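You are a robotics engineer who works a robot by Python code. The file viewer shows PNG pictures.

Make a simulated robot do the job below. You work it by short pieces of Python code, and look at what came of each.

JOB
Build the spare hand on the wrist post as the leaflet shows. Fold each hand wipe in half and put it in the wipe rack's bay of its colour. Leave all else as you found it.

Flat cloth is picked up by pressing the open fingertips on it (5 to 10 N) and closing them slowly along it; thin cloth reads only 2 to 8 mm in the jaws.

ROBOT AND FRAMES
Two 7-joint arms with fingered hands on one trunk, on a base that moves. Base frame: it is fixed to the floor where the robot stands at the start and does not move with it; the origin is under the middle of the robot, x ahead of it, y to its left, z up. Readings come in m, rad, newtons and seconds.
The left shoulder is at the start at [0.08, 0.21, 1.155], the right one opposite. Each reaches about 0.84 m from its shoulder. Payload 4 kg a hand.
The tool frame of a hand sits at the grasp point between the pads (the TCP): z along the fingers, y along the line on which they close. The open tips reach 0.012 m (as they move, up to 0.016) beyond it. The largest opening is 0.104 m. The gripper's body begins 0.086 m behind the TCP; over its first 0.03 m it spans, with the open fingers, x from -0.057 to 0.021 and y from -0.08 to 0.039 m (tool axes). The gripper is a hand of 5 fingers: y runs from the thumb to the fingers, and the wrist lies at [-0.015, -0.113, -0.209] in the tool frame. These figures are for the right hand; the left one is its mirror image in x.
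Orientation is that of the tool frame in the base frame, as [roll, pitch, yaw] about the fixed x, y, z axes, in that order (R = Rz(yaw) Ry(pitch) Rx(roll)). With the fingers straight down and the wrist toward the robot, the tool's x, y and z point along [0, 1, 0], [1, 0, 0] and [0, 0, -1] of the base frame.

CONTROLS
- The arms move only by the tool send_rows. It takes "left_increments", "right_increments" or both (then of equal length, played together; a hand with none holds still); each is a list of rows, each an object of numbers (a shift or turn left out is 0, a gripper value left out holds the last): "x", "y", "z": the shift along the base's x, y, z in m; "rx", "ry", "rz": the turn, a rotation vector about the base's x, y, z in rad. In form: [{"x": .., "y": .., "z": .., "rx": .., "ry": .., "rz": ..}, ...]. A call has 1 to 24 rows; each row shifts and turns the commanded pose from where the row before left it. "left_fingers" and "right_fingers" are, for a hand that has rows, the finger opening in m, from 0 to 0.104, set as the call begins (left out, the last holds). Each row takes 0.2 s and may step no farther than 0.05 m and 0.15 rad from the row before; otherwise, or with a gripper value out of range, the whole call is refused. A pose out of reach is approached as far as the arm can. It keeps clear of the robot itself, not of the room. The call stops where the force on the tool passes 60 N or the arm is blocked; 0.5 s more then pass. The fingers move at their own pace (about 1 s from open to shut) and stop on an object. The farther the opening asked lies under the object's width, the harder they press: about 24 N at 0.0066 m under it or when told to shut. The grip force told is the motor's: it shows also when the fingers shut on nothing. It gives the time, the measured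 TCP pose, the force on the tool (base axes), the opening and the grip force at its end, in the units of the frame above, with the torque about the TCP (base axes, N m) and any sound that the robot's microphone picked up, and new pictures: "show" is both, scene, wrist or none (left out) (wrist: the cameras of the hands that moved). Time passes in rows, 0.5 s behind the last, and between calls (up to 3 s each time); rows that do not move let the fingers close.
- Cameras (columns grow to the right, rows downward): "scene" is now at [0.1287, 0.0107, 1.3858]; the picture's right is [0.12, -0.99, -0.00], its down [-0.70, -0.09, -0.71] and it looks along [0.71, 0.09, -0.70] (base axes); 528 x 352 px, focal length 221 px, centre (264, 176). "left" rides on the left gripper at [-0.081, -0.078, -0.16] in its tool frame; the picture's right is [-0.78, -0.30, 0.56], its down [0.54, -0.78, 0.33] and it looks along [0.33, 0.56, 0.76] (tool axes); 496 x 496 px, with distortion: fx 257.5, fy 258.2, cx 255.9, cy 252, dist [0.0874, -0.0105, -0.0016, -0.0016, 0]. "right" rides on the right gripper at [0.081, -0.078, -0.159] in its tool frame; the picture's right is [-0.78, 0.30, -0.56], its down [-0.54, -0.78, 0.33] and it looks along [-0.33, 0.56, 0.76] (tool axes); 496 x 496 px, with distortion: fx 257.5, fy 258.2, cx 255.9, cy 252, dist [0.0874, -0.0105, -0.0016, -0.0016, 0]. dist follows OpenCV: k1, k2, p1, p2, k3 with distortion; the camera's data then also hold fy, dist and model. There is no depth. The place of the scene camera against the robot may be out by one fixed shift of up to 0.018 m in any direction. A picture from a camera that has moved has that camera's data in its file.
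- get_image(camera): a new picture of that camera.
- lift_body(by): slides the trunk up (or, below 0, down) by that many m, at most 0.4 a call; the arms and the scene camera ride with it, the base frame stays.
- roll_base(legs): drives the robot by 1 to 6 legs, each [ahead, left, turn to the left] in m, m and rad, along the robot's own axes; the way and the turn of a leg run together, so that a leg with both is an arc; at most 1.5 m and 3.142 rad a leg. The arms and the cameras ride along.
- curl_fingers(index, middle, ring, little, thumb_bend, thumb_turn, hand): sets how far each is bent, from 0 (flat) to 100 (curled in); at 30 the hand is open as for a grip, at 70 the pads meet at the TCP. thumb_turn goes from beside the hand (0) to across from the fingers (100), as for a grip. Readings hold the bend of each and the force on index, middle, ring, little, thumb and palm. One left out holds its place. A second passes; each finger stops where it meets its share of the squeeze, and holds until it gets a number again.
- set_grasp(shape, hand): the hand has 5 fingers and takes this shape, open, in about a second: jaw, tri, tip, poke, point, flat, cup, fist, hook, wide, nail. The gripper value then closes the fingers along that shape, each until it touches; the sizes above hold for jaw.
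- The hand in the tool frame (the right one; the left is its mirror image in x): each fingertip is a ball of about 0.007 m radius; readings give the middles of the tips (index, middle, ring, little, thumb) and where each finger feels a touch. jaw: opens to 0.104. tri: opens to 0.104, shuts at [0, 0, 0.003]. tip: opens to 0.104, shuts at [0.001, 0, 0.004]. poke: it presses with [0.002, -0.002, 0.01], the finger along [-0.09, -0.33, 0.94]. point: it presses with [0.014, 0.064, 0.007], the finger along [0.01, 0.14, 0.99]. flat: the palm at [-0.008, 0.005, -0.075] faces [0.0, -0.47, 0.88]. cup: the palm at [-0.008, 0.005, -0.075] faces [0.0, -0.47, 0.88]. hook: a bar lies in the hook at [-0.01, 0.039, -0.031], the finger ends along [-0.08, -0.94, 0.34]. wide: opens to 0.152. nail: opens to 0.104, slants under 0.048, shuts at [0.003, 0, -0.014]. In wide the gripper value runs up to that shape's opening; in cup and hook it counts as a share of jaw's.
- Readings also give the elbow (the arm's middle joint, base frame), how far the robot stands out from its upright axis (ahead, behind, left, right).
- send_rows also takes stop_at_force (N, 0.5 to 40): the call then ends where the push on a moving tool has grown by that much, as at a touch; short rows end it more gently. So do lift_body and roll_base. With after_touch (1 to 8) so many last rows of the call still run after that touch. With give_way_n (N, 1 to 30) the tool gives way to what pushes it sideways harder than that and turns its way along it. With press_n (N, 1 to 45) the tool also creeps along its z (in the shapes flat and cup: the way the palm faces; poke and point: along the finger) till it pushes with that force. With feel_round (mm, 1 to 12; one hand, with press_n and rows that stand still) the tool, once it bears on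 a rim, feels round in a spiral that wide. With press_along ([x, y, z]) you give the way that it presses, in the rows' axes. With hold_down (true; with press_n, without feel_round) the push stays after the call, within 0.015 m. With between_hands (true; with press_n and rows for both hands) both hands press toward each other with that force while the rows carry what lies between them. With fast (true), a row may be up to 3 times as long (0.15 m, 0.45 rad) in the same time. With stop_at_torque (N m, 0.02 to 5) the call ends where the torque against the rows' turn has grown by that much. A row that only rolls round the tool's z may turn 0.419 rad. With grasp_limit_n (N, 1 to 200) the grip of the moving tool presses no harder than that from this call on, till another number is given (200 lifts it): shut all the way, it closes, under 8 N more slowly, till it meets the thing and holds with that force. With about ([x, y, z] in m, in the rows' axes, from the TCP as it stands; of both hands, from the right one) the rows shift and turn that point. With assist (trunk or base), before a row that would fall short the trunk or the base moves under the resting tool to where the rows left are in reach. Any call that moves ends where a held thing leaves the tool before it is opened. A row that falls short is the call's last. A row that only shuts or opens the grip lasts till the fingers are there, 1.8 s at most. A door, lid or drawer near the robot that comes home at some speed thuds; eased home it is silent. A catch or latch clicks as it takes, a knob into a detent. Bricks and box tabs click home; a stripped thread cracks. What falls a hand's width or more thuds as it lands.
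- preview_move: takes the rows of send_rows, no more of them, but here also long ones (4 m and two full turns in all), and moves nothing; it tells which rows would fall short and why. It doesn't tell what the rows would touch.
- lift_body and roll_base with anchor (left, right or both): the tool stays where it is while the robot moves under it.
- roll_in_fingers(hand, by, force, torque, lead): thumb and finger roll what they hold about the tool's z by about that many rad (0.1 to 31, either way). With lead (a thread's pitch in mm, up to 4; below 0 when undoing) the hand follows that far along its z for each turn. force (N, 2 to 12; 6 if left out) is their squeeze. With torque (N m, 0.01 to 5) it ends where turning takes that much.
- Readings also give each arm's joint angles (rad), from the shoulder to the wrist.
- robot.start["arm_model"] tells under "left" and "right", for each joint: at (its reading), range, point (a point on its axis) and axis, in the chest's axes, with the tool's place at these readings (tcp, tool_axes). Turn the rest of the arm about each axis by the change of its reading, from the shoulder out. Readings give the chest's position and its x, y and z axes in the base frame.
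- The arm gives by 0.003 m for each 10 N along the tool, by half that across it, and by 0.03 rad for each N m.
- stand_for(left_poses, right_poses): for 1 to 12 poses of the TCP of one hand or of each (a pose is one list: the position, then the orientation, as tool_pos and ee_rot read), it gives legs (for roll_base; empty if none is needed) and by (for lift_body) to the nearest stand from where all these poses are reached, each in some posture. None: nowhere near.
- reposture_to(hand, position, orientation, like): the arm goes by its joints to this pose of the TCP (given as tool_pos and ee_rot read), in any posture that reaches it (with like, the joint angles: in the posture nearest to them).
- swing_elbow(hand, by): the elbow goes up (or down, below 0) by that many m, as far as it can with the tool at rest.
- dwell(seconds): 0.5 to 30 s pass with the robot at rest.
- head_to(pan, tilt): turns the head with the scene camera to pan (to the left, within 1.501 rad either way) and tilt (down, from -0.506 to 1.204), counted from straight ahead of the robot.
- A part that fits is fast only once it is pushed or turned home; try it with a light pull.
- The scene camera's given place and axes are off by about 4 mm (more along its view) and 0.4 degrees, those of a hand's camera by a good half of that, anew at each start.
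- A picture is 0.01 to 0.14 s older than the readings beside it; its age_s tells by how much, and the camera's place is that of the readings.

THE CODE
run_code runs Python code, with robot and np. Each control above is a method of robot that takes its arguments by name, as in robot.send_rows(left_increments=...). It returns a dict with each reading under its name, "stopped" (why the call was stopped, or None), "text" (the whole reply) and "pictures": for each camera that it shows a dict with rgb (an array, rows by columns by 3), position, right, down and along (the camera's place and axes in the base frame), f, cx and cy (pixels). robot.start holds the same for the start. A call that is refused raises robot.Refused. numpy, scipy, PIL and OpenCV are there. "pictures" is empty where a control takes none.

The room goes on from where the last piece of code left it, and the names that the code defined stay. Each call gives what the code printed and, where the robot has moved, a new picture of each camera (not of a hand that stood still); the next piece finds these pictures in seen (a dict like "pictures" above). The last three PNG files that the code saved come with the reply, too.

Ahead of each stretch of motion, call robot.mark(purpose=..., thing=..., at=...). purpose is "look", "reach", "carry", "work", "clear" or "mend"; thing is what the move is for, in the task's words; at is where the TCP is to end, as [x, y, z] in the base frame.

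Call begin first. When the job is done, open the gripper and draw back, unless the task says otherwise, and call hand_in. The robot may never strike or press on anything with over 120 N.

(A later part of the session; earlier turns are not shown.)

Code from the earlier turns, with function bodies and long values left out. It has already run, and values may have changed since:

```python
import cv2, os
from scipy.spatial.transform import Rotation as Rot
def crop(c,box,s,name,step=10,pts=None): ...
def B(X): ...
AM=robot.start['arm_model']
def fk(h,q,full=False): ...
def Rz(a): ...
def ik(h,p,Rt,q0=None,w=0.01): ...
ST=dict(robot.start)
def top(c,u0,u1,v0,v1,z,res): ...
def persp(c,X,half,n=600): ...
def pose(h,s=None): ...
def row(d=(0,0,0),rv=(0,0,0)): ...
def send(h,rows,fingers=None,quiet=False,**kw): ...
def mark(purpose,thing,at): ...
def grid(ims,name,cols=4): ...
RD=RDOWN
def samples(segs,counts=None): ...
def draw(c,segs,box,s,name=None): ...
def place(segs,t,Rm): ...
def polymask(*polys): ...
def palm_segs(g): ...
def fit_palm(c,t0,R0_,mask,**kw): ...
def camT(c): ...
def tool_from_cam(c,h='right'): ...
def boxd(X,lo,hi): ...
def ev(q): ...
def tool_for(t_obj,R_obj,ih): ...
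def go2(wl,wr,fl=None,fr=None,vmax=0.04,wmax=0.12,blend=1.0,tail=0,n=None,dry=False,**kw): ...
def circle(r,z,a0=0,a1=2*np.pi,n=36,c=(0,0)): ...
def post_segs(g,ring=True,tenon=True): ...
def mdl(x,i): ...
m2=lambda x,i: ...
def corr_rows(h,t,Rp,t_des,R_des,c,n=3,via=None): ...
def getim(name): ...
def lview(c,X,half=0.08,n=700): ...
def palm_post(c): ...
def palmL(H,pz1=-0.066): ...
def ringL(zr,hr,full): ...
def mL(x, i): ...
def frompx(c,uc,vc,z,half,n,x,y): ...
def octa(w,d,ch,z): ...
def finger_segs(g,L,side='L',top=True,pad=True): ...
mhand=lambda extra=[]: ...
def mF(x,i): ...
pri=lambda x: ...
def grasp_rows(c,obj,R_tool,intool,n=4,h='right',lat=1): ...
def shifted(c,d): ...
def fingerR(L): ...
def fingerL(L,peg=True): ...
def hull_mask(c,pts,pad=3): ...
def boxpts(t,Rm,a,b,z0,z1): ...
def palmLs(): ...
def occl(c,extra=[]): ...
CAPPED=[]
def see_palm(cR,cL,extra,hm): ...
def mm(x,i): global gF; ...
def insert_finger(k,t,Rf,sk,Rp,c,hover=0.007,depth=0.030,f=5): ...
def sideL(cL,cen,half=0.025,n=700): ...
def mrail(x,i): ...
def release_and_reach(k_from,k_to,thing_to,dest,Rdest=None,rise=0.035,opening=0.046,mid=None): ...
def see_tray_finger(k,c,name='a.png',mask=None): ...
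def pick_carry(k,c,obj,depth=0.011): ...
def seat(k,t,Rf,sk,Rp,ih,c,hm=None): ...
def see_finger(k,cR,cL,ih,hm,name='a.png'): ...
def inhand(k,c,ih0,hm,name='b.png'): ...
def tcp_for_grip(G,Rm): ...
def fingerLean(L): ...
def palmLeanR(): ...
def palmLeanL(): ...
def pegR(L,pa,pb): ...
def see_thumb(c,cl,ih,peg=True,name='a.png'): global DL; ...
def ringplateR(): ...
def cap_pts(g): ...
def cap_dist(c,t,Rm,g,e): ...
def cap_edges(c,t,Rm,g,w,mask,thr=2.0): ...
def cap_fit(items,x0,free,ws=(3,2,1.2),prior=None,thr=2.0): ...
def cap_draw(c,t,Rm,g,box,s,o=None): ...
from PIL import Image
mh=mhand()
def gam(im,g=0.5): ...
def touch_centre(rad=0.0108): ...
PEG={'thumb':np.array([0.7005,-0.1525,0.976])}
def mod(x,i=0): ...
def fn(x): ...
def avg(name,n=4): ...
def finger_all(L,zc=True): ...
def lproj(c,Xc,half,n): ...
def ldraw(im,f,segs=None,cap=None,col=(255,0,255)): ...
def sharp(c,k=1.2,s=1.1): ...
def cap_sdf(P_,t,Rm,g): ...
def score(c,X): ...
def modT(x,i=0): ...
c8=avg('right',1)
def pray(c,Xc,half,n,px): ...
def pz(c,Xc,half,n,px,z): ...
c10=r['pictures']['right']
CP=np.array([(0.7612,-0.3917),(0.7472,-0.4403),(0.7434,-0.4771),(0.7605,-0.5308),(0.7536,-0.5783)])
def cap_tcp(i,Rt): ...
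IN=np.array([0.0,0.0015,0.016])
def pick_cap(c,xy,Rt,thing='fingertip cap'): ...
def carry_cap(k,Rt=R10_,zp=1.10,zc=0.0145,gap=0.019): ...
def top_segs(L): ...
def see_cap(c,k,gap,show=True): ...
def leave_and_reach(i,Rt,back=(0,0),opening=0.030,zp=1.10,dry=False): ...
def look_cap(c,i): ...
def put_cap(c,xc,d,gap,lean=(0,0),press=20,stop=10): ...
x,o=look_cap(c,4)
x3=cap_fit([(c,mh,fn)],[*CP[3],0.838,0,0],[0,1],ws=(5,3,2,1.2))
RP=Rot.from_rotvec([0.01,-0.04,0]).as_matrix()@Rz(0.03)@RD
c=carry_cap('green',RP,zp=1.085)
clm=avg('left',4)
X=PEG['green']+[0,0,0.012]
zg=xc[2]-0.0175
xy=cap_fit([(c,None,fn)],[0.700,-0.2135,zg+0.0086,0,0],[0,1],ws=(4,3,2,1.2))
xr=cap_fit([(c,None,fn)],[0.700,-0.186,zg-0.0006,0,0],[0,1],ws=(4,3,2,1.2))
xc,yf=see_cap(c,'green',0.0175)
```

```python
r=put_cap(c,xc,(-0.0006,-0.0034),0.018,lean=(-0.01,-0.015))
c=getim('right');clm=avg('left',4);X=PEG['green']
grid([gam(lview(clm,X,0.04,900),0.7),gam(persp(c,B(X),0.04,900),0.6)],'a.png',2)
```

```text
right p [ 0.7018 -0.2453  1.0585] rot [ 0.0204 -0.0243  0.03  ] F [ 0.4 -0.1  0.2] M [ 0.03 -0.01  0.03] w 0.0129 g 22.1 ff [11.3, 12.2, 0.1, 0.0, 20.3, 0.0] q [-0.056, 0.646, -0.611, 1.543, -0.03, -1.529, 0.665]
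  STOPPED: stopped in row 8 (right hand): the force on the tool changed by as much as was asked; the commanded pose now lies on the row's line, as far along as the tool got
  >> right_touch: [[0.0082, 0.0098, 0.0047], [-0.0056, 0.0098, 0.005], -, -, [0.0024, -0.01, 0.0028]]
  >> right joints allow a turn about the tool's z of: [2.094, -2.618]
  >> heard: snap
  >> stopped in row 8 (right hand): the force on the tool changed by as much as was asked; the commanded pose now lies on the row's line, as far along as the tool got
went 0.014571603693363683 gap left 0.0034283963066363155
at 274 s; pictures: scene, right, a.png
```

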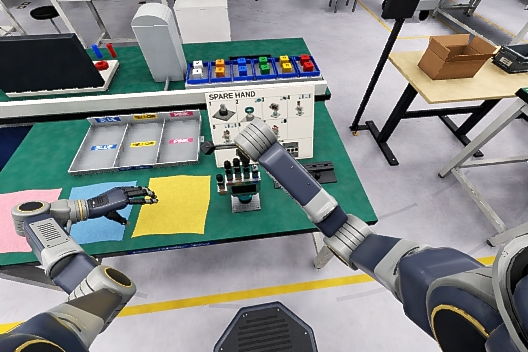

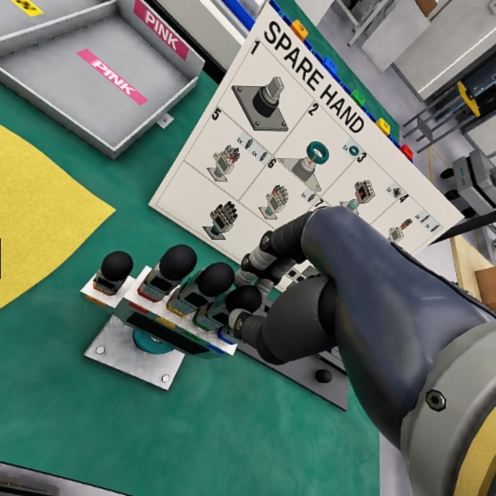

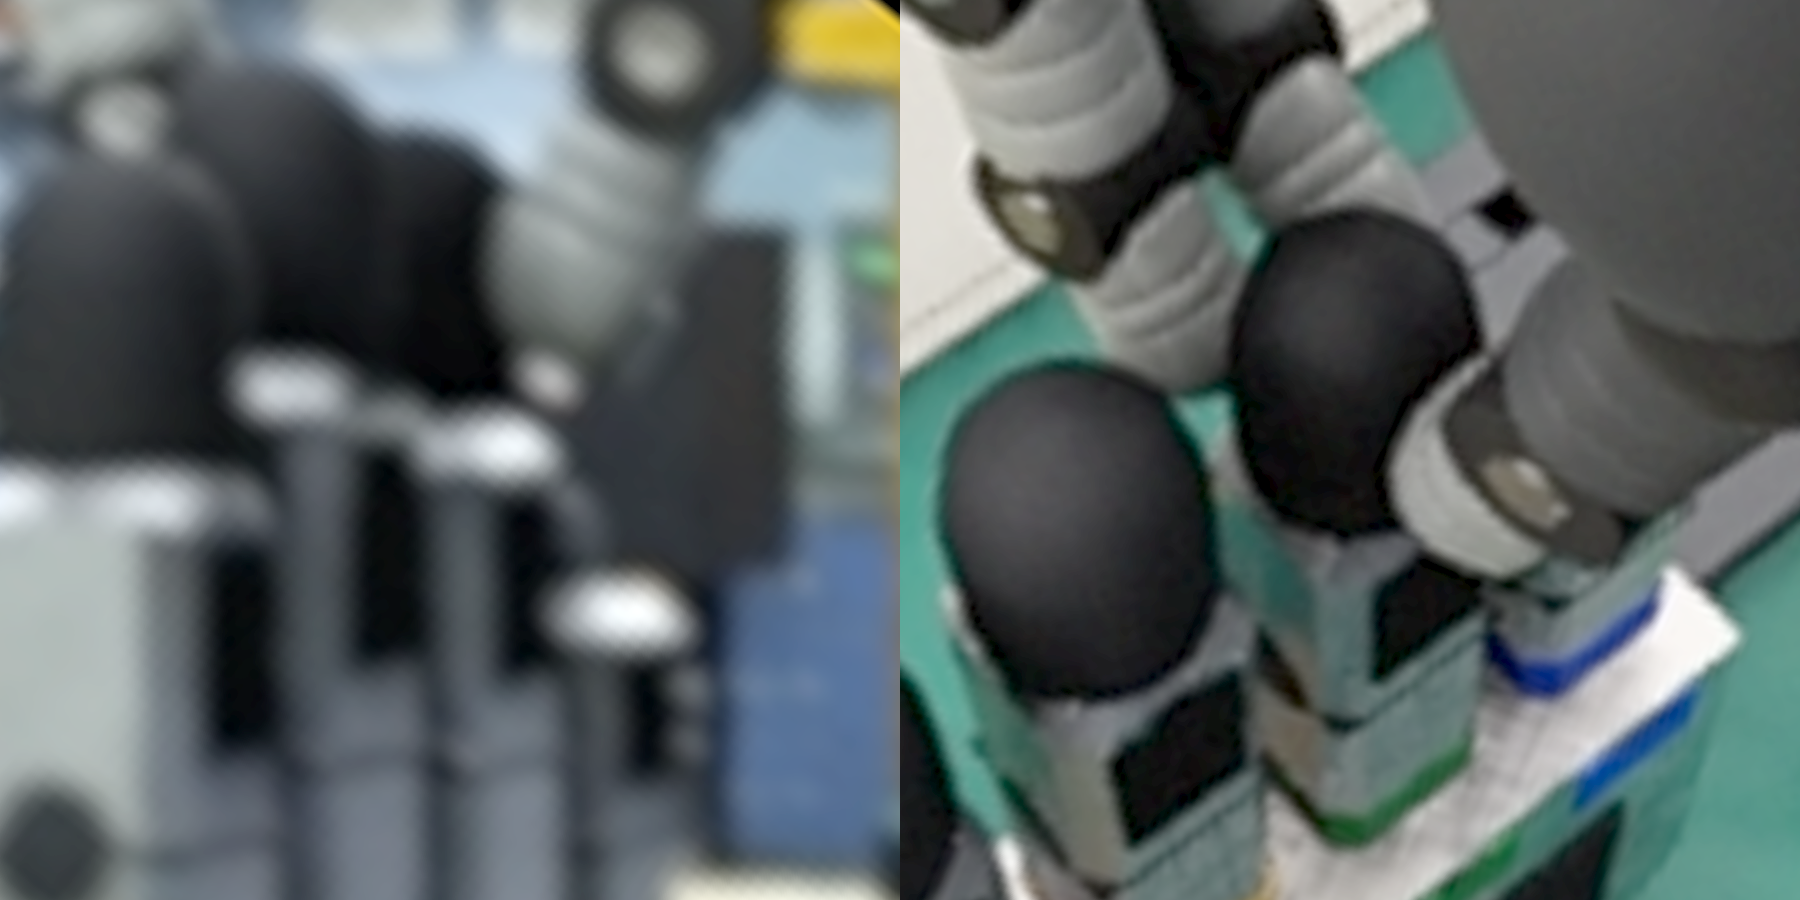

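```python
CAPPED.append('green')
p1,_=pose('right');mark('work','fingertip cap',p1-[0,0,0.003])
r=send('right',[row((0,0,-0.003)),row((0,0,-0.002))])
RY2=Rz(1.2)@RD
_=leave_and_reach(3,RY2,dry=True)
clm=avg('left',3);grid([gam(lview(clm,PEG['green'],0.04,900),0.7)],'a.png',1)
```

```text
right p [ 0.6999 -0.2438  1.0565] rot [ 0.0204 -0.0283  0.0269] F [ 0.2 -0.   4.5] M [-0.02 -0.04  0.  ] w 0.0129 g 21.7 ff [11.4, 12.9, 0.0, 0.1, 20.9, 0.0] q [-0.056, 0.639, -0.613, 1.543, -0.035, -1.518, 0.668]
  >> right_touch: [[0.0089, 0.0101, 0.0042], [-0.0045, 0.0095, 0.0061], -, -, [0.0019, -0.0109, 0.0028]]
  >> right joints allow a turn about the tool's z of: [2.094, -2.618]
14 rows: right hand would fall short: row 14 (row 14: joint 4 at its end (1 is at the shoulder); short by 0.01 m and 0.0 rad; the last pose is in reach with the trunk moved by -0.15 m; with assist the robot looks for a place from which the rows are in reach)
right fingertips at the last pose, as now bent (base frame): [[0.829, -0.389, 0.847], [0.847, -0.394, 0.848], [0.86, -0.414, 0.917], [0.871, -0.417, 0.922], [0.832, -0.419, 0.85]]
at 275 s; pictures: scene, a.png
```

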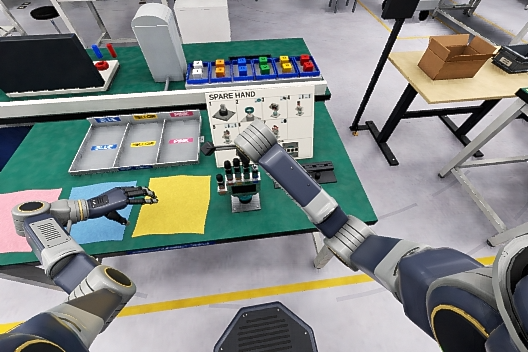

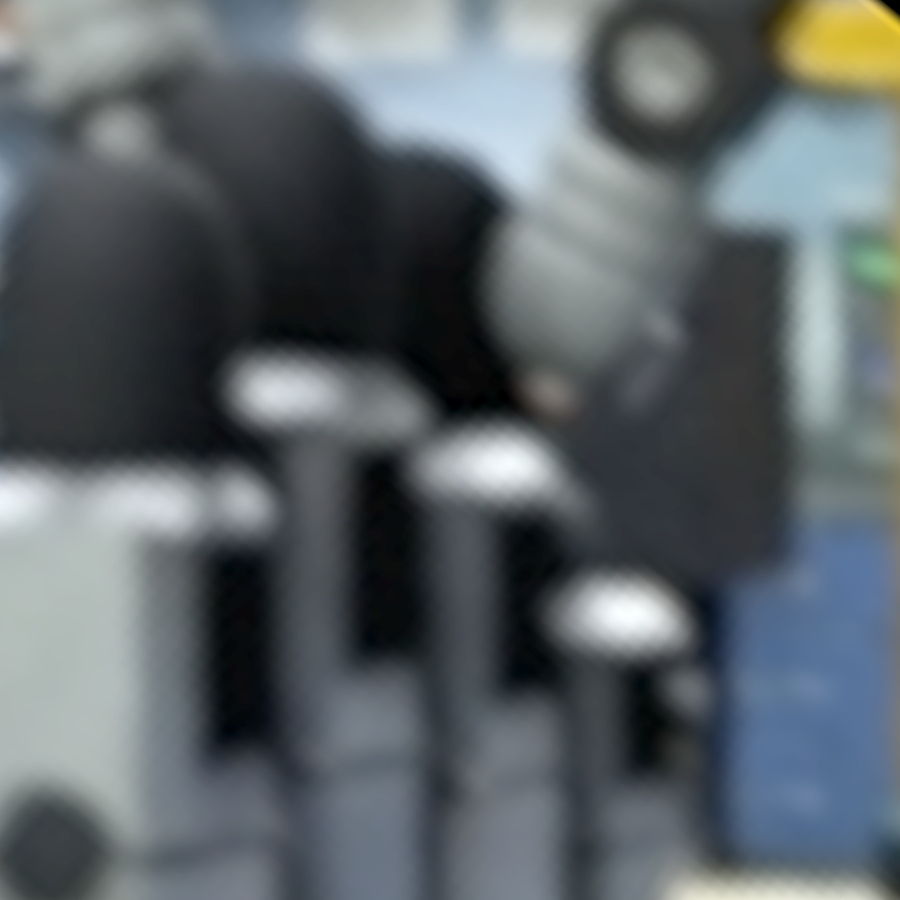

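```python
RY2=Rz(-1.25)@RD
r=leave_and_reach(3,RY2,dry=True);print(r['text'])
pg=np.r_[CP[3],0.838]-RY2@IN
q,e1,e2,mg=ik('right',pg,RY2,q0=ST['right_joint angles']);print(q,e1,e2,mg)
print(fk('right',q,full=True))
```

```text
14 rows: every row is in reach
right fingertips at the last pose, as now bent (base frame): [[0.851, -0.41, 0.847], [0.835, -0.417, 0.847], [0.812, -0.411, 0.917], [0.801, -0.415, 0.922], [0.83, -0.388, 0.85]]
every row is in reach
right fingertips at the last pose, as now bent (base frame): [[0.851, -0.41, 0.847], [0.835, -0.417, 0.847], [0.812, -0.411, 0.917], [0.801, -0.415, 0.922], [0.83, -0.388, 0.85]]
[ 0.2935  2.1642 -0.      0.5308 -0.6741 -1.0717  0.5971] 0.4495448228815065 1.1189279585757042 1.0025047458839254e-10
(array([ 0.6017, -0.4828,  0.436 ]), array([[ 0.7028,  0.1178,  0.7016],
       [ 0.638 , -0.5406, -0.5484],
       [ 0.3146,  0.833 , -0.455 ]]), array([[ 0.0765, -0.209 ,  0.0705],
       [ 0.0767, -0.2091,  0.0005],
       [ 0.148 , -0.2307,  0.051 ],
       [ 0.3251, -0.2842,  0.1524],
       [ 0.3473, -0.2909,  0.2478],
       [ 0.4311, -0.3163,  0.432 ],
       [ 0.4753, -0.3697,  0.4417]]))
at 275 s; pictures: scene
```

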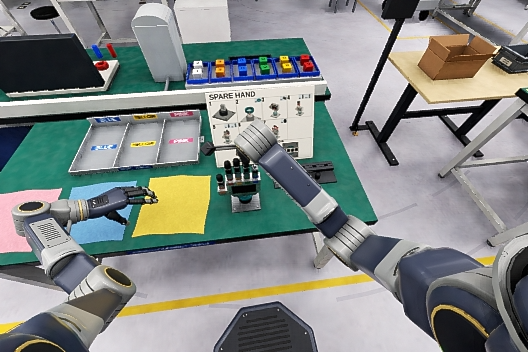

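```python
c=leave_and_reach(3,RY2,opening=0.029,zp=1.095)
x,o=look_cap(c,3);grid([o],'a.png',1)
```

```text
right p [ 0.6999 -0.2439  1.0566] rot [ 0.0194 -0.0263  0.0269] F [-0.5 -0.1  2.6] M [ 0.01 -0.01  0.01] w 0.0129 g 22.0 ff [11.4, 12.5, 0.0, 0.0, 20.5, 0.1] q [-0.056, 0.642, -0.611, 1.541, -0.033, -1.522, 0.667]
  >> right_touch: [[0.0082, 0.0101, 0.0048], [-0.0047, 0.0095, 0.0068], -, -, [0.0023, -0.0105, 0.0031]]
  >> right joints allow a turn about the tool's z of: [2.094, -2.618]
right p [ 0.7605 -0.5317  0.882 ] rot [ 0.0026  0.0055 -1.2518] F [-0.4  0.4  0.5] M [0.03 0.01 0.02] w 0.0288 g 0.1 ff [0.0, 0.1, 0.0, 0.0, 0.0, 0.1] q [0.119, 0.695, -0.363, 0.766, -0.417, -1.361, 1.527]
  >> right joints allow a turn about the tool's z of: [0.524, -2.443]
n 80 med 0.1
[ 0.764  -0.5293  0.838   0.      0.    ] [ 0.7615 -0.5312  0.8811] [ 0.003  -0.0008  0.0431]
at 280 s; pictures: scene, right, a.png
```

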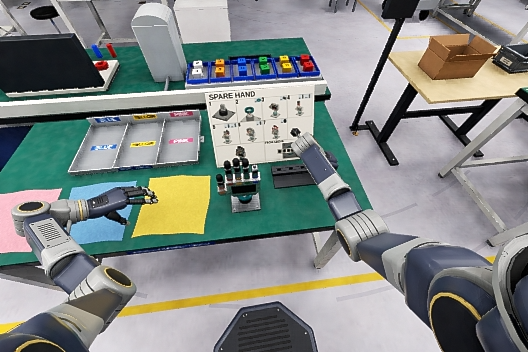

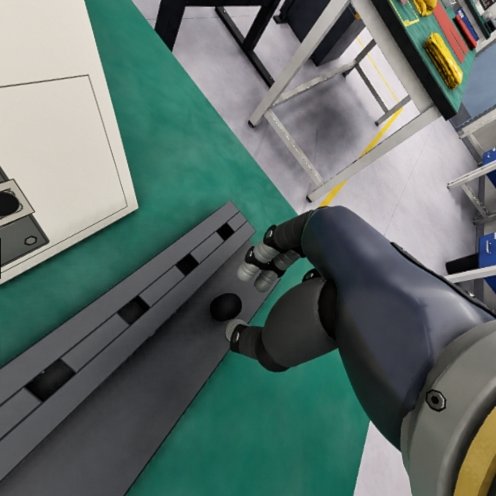

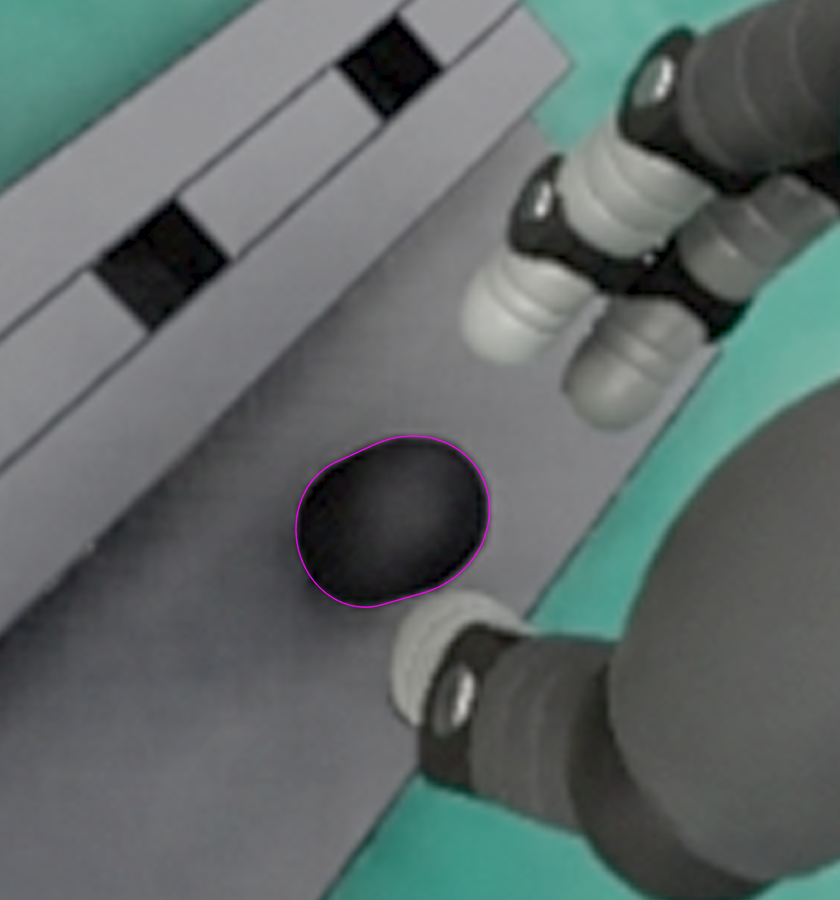

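```python
r=pick_cap(c,np.array([0.7628,-0.5303]),RY2)
PEG.update(blue=np.array([0.7008,-0.2712,1.0255]))
assert ST['right_gripper_width']>0.010
c=carry_cap('blue',RP,zp=1.075);clm=avg('left',4)
X=PEG['blue']+[0,0,0.012]
grid([gam(lview(clm,X,0.04,900),0.7),gam(persp(c,B(X),0.04,900),0.6)],'a.png',2)
xc,yf=see_cap(c,'blue',0.018)
zg=xc[2]-0.018+0.0138
xg=cap_fit([(c,None,fn)],[0.700,-0.2425,zg,0,0],[0,1],ws=(4,3,2,1.2));xy=cap_fit([(c,None,fn)],[0.700,-0.2135,zg+0.0086,0,0],[0,1],ws=(4,3,2,1.2));print(xg,xy)
```

```text
right p [ 0.76   -0.5278  0.8562] rot [-0.0076 -0.0032 -1.2498] F [-0.3  0.2  1. ] M [0.01 0.02 0.03] w 0.0288 g 0.0 ff [0.1, 0.1, 0.0, 0.0, 0.0, 0.0] q [0.089, 0.71, -0.368, 0.651, -0.429, -1.288, 1.592]
  >> right joints allow a turn about the tool's z of: [0.349, -2.269]
right p [ 0.7599 -0.5278  0.8562] rot [-0.0076 -0.0032 -1.2498] F [0.2 0.1 0.3] M [0.01 0.01 0.03] w 0.0133 g 21.7 ff [9.7, 8.4, 0.0, 0.0, 19.9, 0.0] q [0.089, 0.71, -0.368, 0.651, -0.429, -1.288, 1.592]
  >> right_touch: [[0.0071, 0.0104, 0.0031], [-0.0073, 0.0088, 0.0056], -, -, [0.0003, -0.0101, 0.0016]]
  >> right joints allow a turn about the tool's z of: [0.349, -2.269]
[[0.0097, 0.0136, 0.004], [-0.0094, 0.0117, 0.0035], [-0.025, -0.0084, -0.0614], [-0.0359, -0.0074, -0.0659], [-0.0008, -0.0137, 0.0027]] [[0.0071, 0.0104, 0.0031], [-0.0073, 0.0088, 0.0056], None, None, [0.0003, -0.0101, 0.0016]]
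right p [ 0.6999 -0.2704  1.0593] rot [ 0.0147 -0.0403  0.0349] F [ 0.3 -0.1 -0.4] M [-0.02  0.   -0.01] w 0.0134 g 22.7 ff [13.2, 10.3, 0.0, 0.0, 20.1, 0.0] q [0.016, 0.604, -0.614, 1.604, -0.028, -1.52, 0.602]
  >> right_touch: [[0.0062, 0.0099, 0.0039], [-0.0065, 0.0084, 0.0044], -, -, [-0.0006, -0.0109, 0.0017]]
  >> right joints allow a turn about the tool's z of: [2.269, -2.793]
[ 0.699  -0.2721  1.0589] [[0.0074, 0.0141, 0.0042], [-0.011, 0.012, 0.004], [-0.0253, -0.0046, -0.066], [-0.0372, -0.0053, -0.0708], [0.0005, -0.0156, 0.0019]] [[0.0062, 0.0099, 0.0039], [-0.0065, 0.0084, 0.0044], None, None, [-0.0006, -0.0109, 0.0017]]
n 65 med 0.21
n 66 med 0.1
touch [ 0.7017 -0.2706  1.044 ] fit [ 0.6987 -0.2695  1.044 ] with tilt [ 0.6992 -0.2698  1.044  -0.0307 -0.0341] in tool [ 0.0017 -0.0023  0.0144]
n 48 med 0.118 inl 0.88
finger [ 0.7003 -0.271   1.026   0.    ] diff [ 0.0012 -0.0012]
n 91 med 0.32
n 95 med 0.09
[ 0.7012 -0.2429  1.0398  0.      0.    ] [ 0.7005 -0.2147  1.0484  0.      0.    ]
at 286 s; pictures: scene, right, a.png, b.png
```

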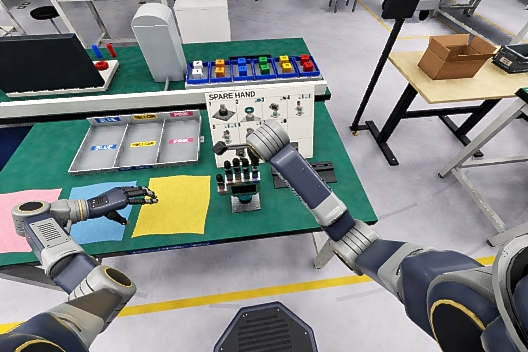

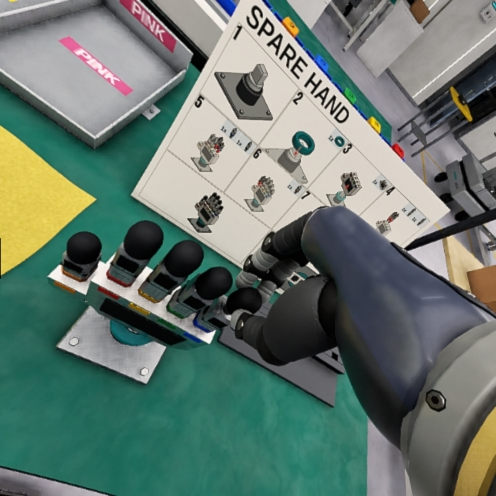

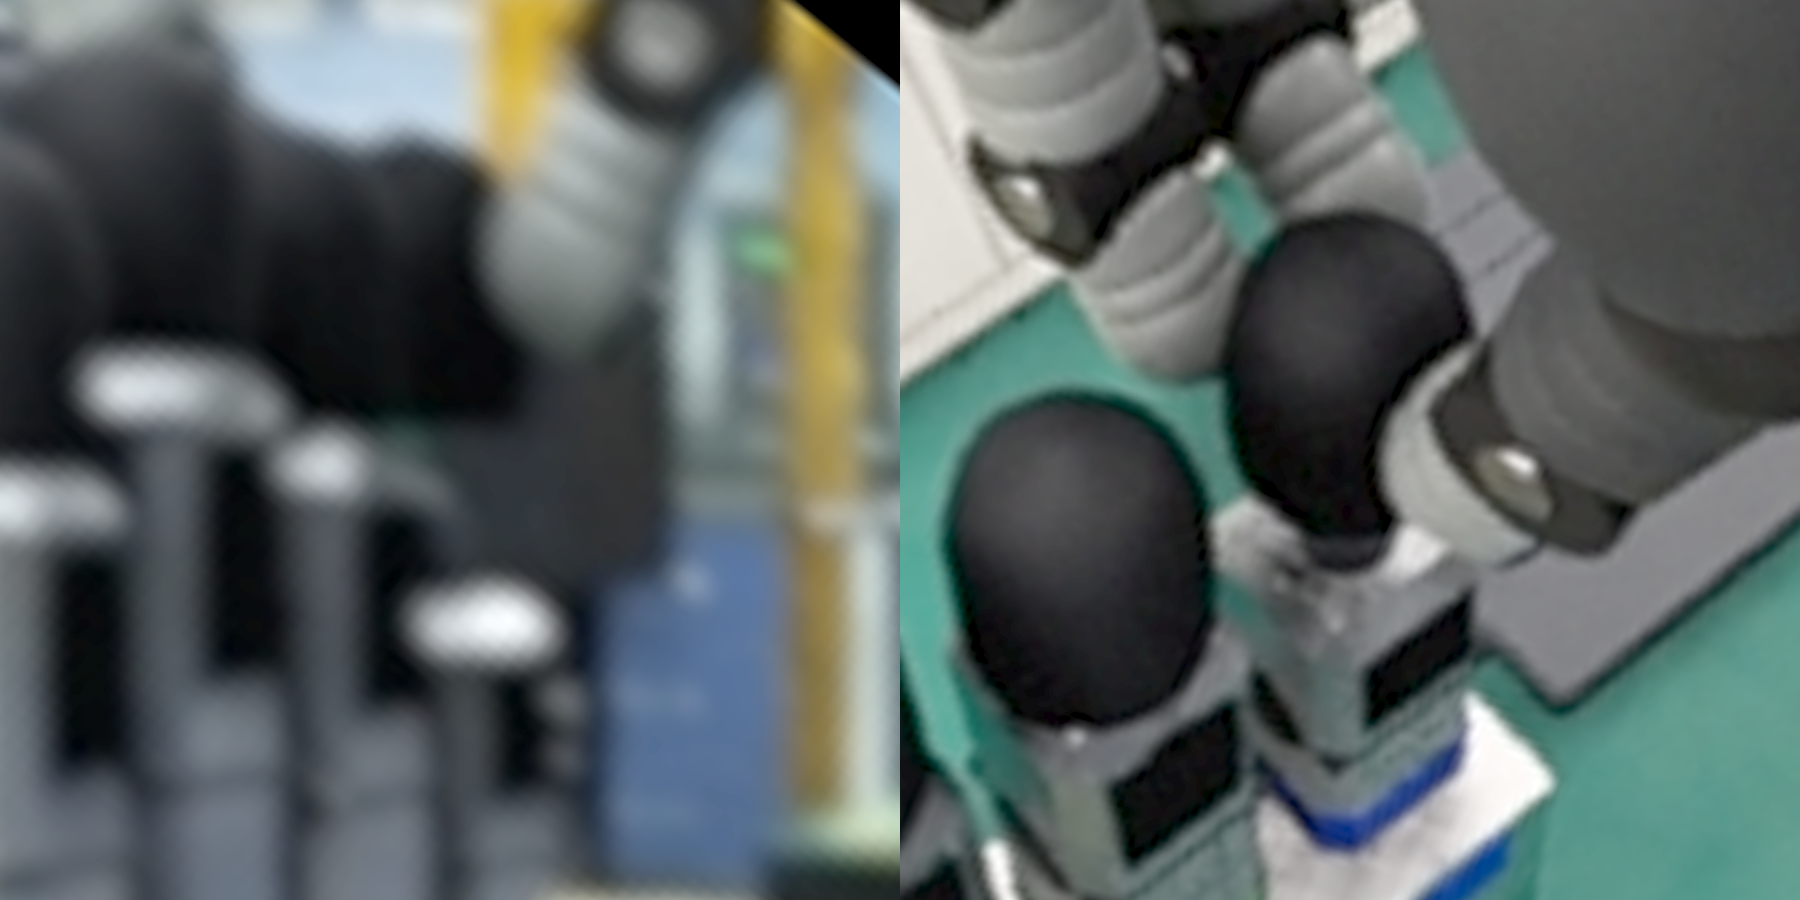

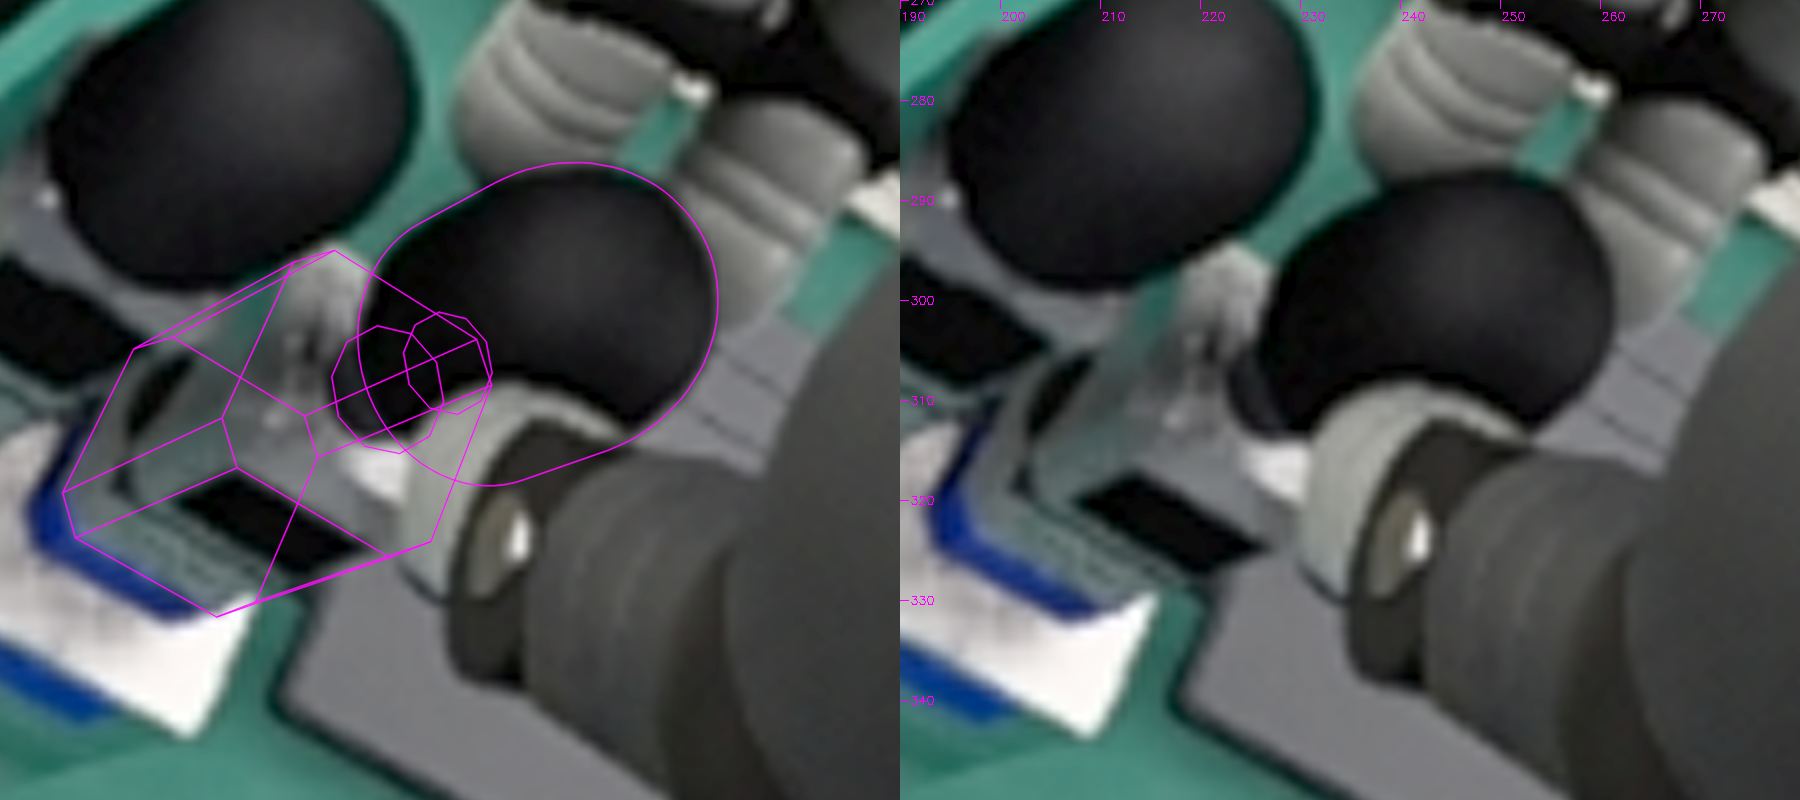

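```python
r=put_cap(c,xc,(-0.0006,-0.0001),0.015,lean=(-0.015,-0.015))
c=getim('right');clm=avg('left',4);X=PEG['blue']
grid([gam(lview(clm,X,0.04,900),0.7),gam(persp(c,B(X),0.04,900),0.6)],'a.png',2)
```

```text
right p [ 0.7007 -0.2715  1.0453] rot [ 0.0223 -0.0192  0.033 ] F [ 0.6 -0.1 -0.4] M [-0.03  0.    0.  ] w 0.0129 g 21.9 ff [12.8, 13.3, 0.1, 0.1, 20.1, 0.0] q [0.017, 0.585, -0.607, 1.581, -0.019, -1.491, 0.6]
  STOPPED: stopped in row 8 (right hand): the force on the tool changed by as much as was asked; the commanded pose now lies on the row's line, as far along as the tool got
  >> right_touch: [[0.0063, 0.0103, 0.0038], [-0.0055, 0.0089, 0.0054], -, -, [-0.0018, -0.0101, 0.0028]]
  >> right joints allow a turn about the tool's z of: [2.269, -2.793]
  >> heard: snap
  >> stopped in row 8 (right hand): the force on the tool changed by as much as was asked; the commanded pose now lies on the row's line, as far along as the tool got
went 0.013943132325930861 gap left 0.0010568676740691386
at 289 s; pictures: scene, right, a.png
```

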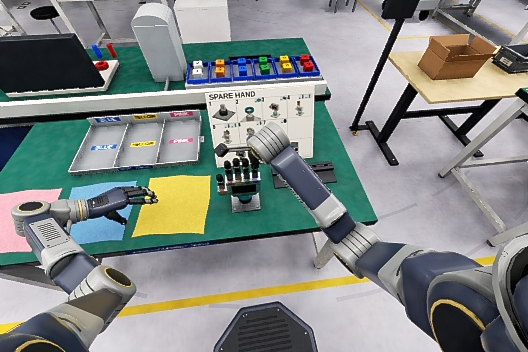

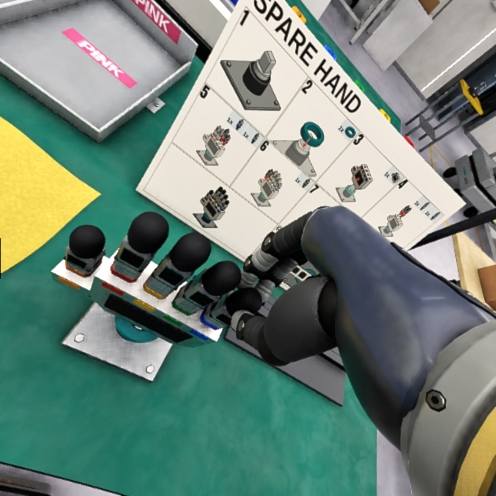

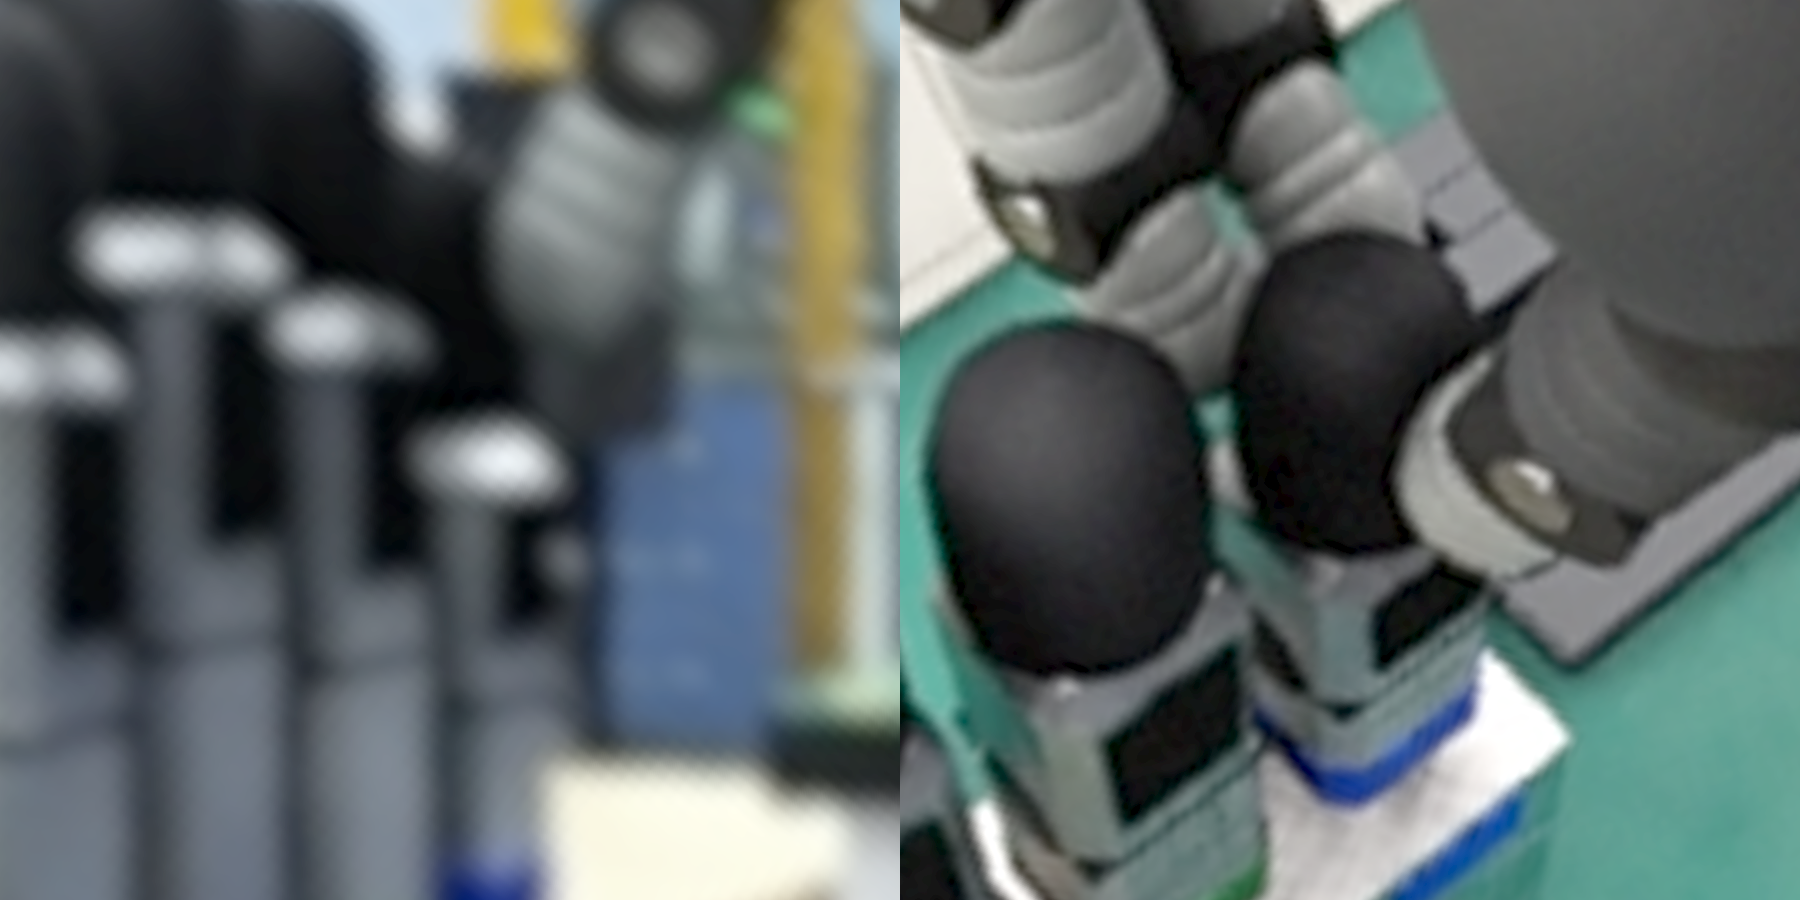

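```python
CAPPED.append('blue')
cs=avg('scene',3);clf=avg('left',2)
Image.fromarray(top(cs,0.5,1.3,-0.2,0.8,0.831,0.0008)).save('a.png')
Image.fromarray(cv2.resize(clf['rgb'],(992,992),interpolation=cv2.INTER_CUBIC)).save('b.png')
for h in('left','right'): print(h,np.array(AM[h]['range']).round(2).tolist(),np.array(AM[h]['point']).round(3).tolist(),np.array(AM[h]['axis']).round(2).tolist(),AM[h]['at'])
```

```text
left [[-1.87, 1.87], [-1.15, 2.16], [-2.57, 2.57], [0.03, 2.57], [-2.86, 2.86], [-2.01, 2.01], [-3.0, 3.0]] [[0.076, 0.211, 0.07], [0.077, 0.211, 0.0], [0.158, 0.199, -0.037], [0.34, 0.175, -0.141], [0.366, 0.166, -0.046], [0.458, 0.142, 0.134], [0.5, 0.142, 0.078]] [[-0.0, 0.0, 1.0], [-0.14, -0.99, 0.0], [-0.9, 0.13, 0.41], [-0.16, -0.99, -0.05], [-0.45, 0.12, -0.88], [-0.1, -0.99, -0.08], [-0.61, 0.0, 0.8]] [-0.14085, 1.1472, -0.05096, 1.50814, -0.0665, -2.01533, 0.12881]
right [[-1.87, 1.87], [-1.15, 2.16], [-2.57, 2.57], [0.03, 2.57], [-2.86, 2.86], [-2.01, 2.01], [-3.0, 3.0]] [[0.076, -0.209, 0.07], [0.077, -0.209, 0.0], [0.125, -0.268, -0.048], [0.222, -0.404, -0.176], [0.246, -0.363, -0.09], [0.331, -0.3, 0.084], [0.373, -0.3, 0.028]] [[0.0, -0.0, -1.0], [-0.77, -0.63, -0.0], [0.53, -0.65, -0.54], [-0.43, -0.76, 0.48], [0.41, 0.31, 0.86], [0.27, -0.94, 0.21], [0.61, -0.0, -0.8]] [0.88366, 0.99466, -0.61767, 2.03104, 0.79849, -2.01446, 0.34976]
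at 289 s; pictures: a.png, b.png
```

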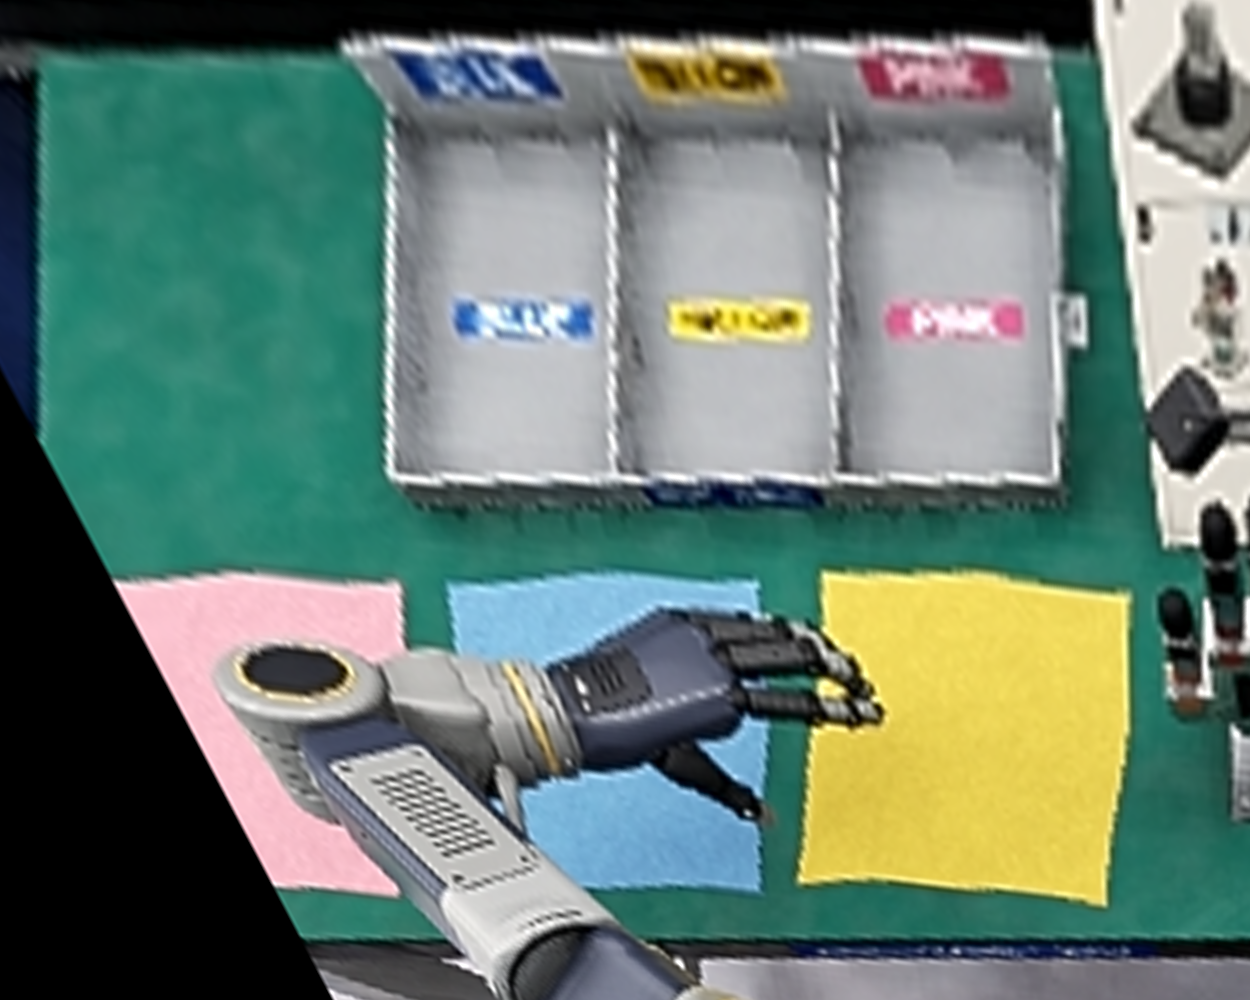

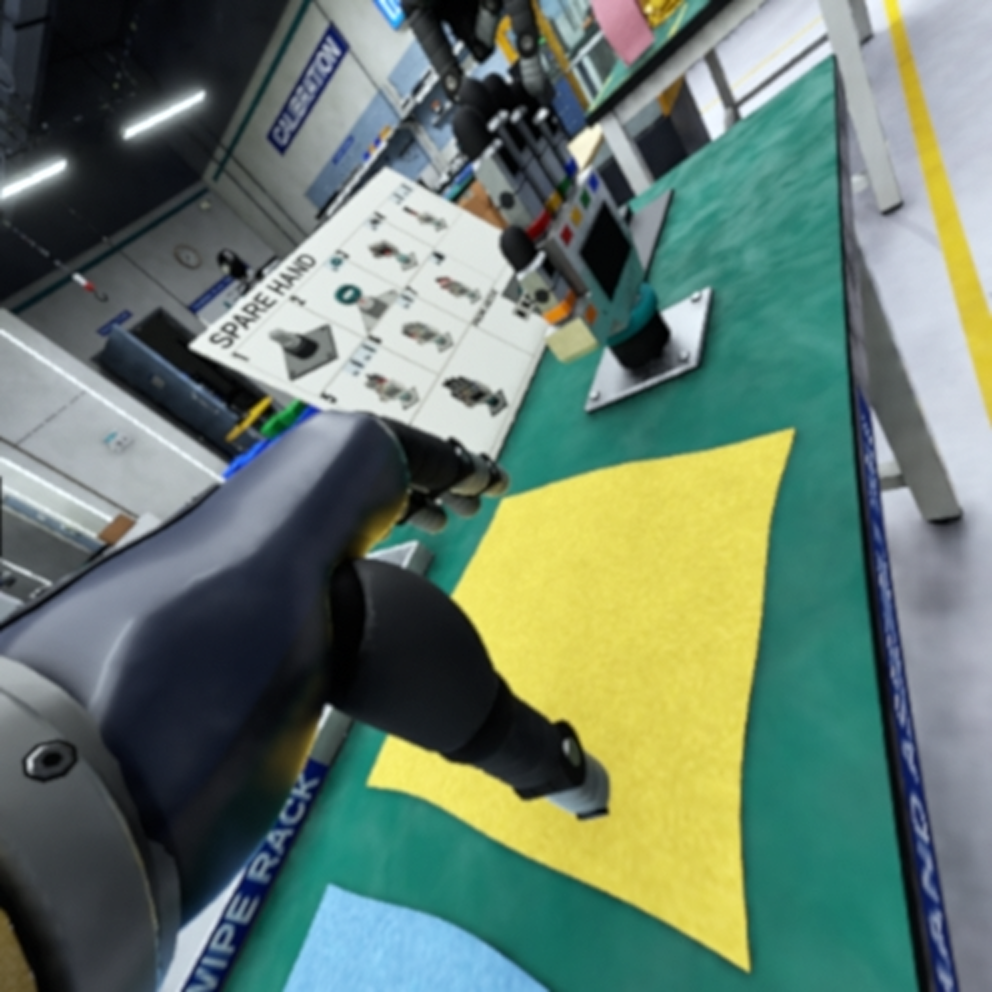

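```python
crop(c10,(20,0,300,230),5,'a.png',20)
crop(c8,(10,0,300,240),5,'b.png',20)
crop(cs,(55,100,215,185),10,'c.png',10)
```

```text
at 289 s; pictures: a.png, b.png, c.png
```

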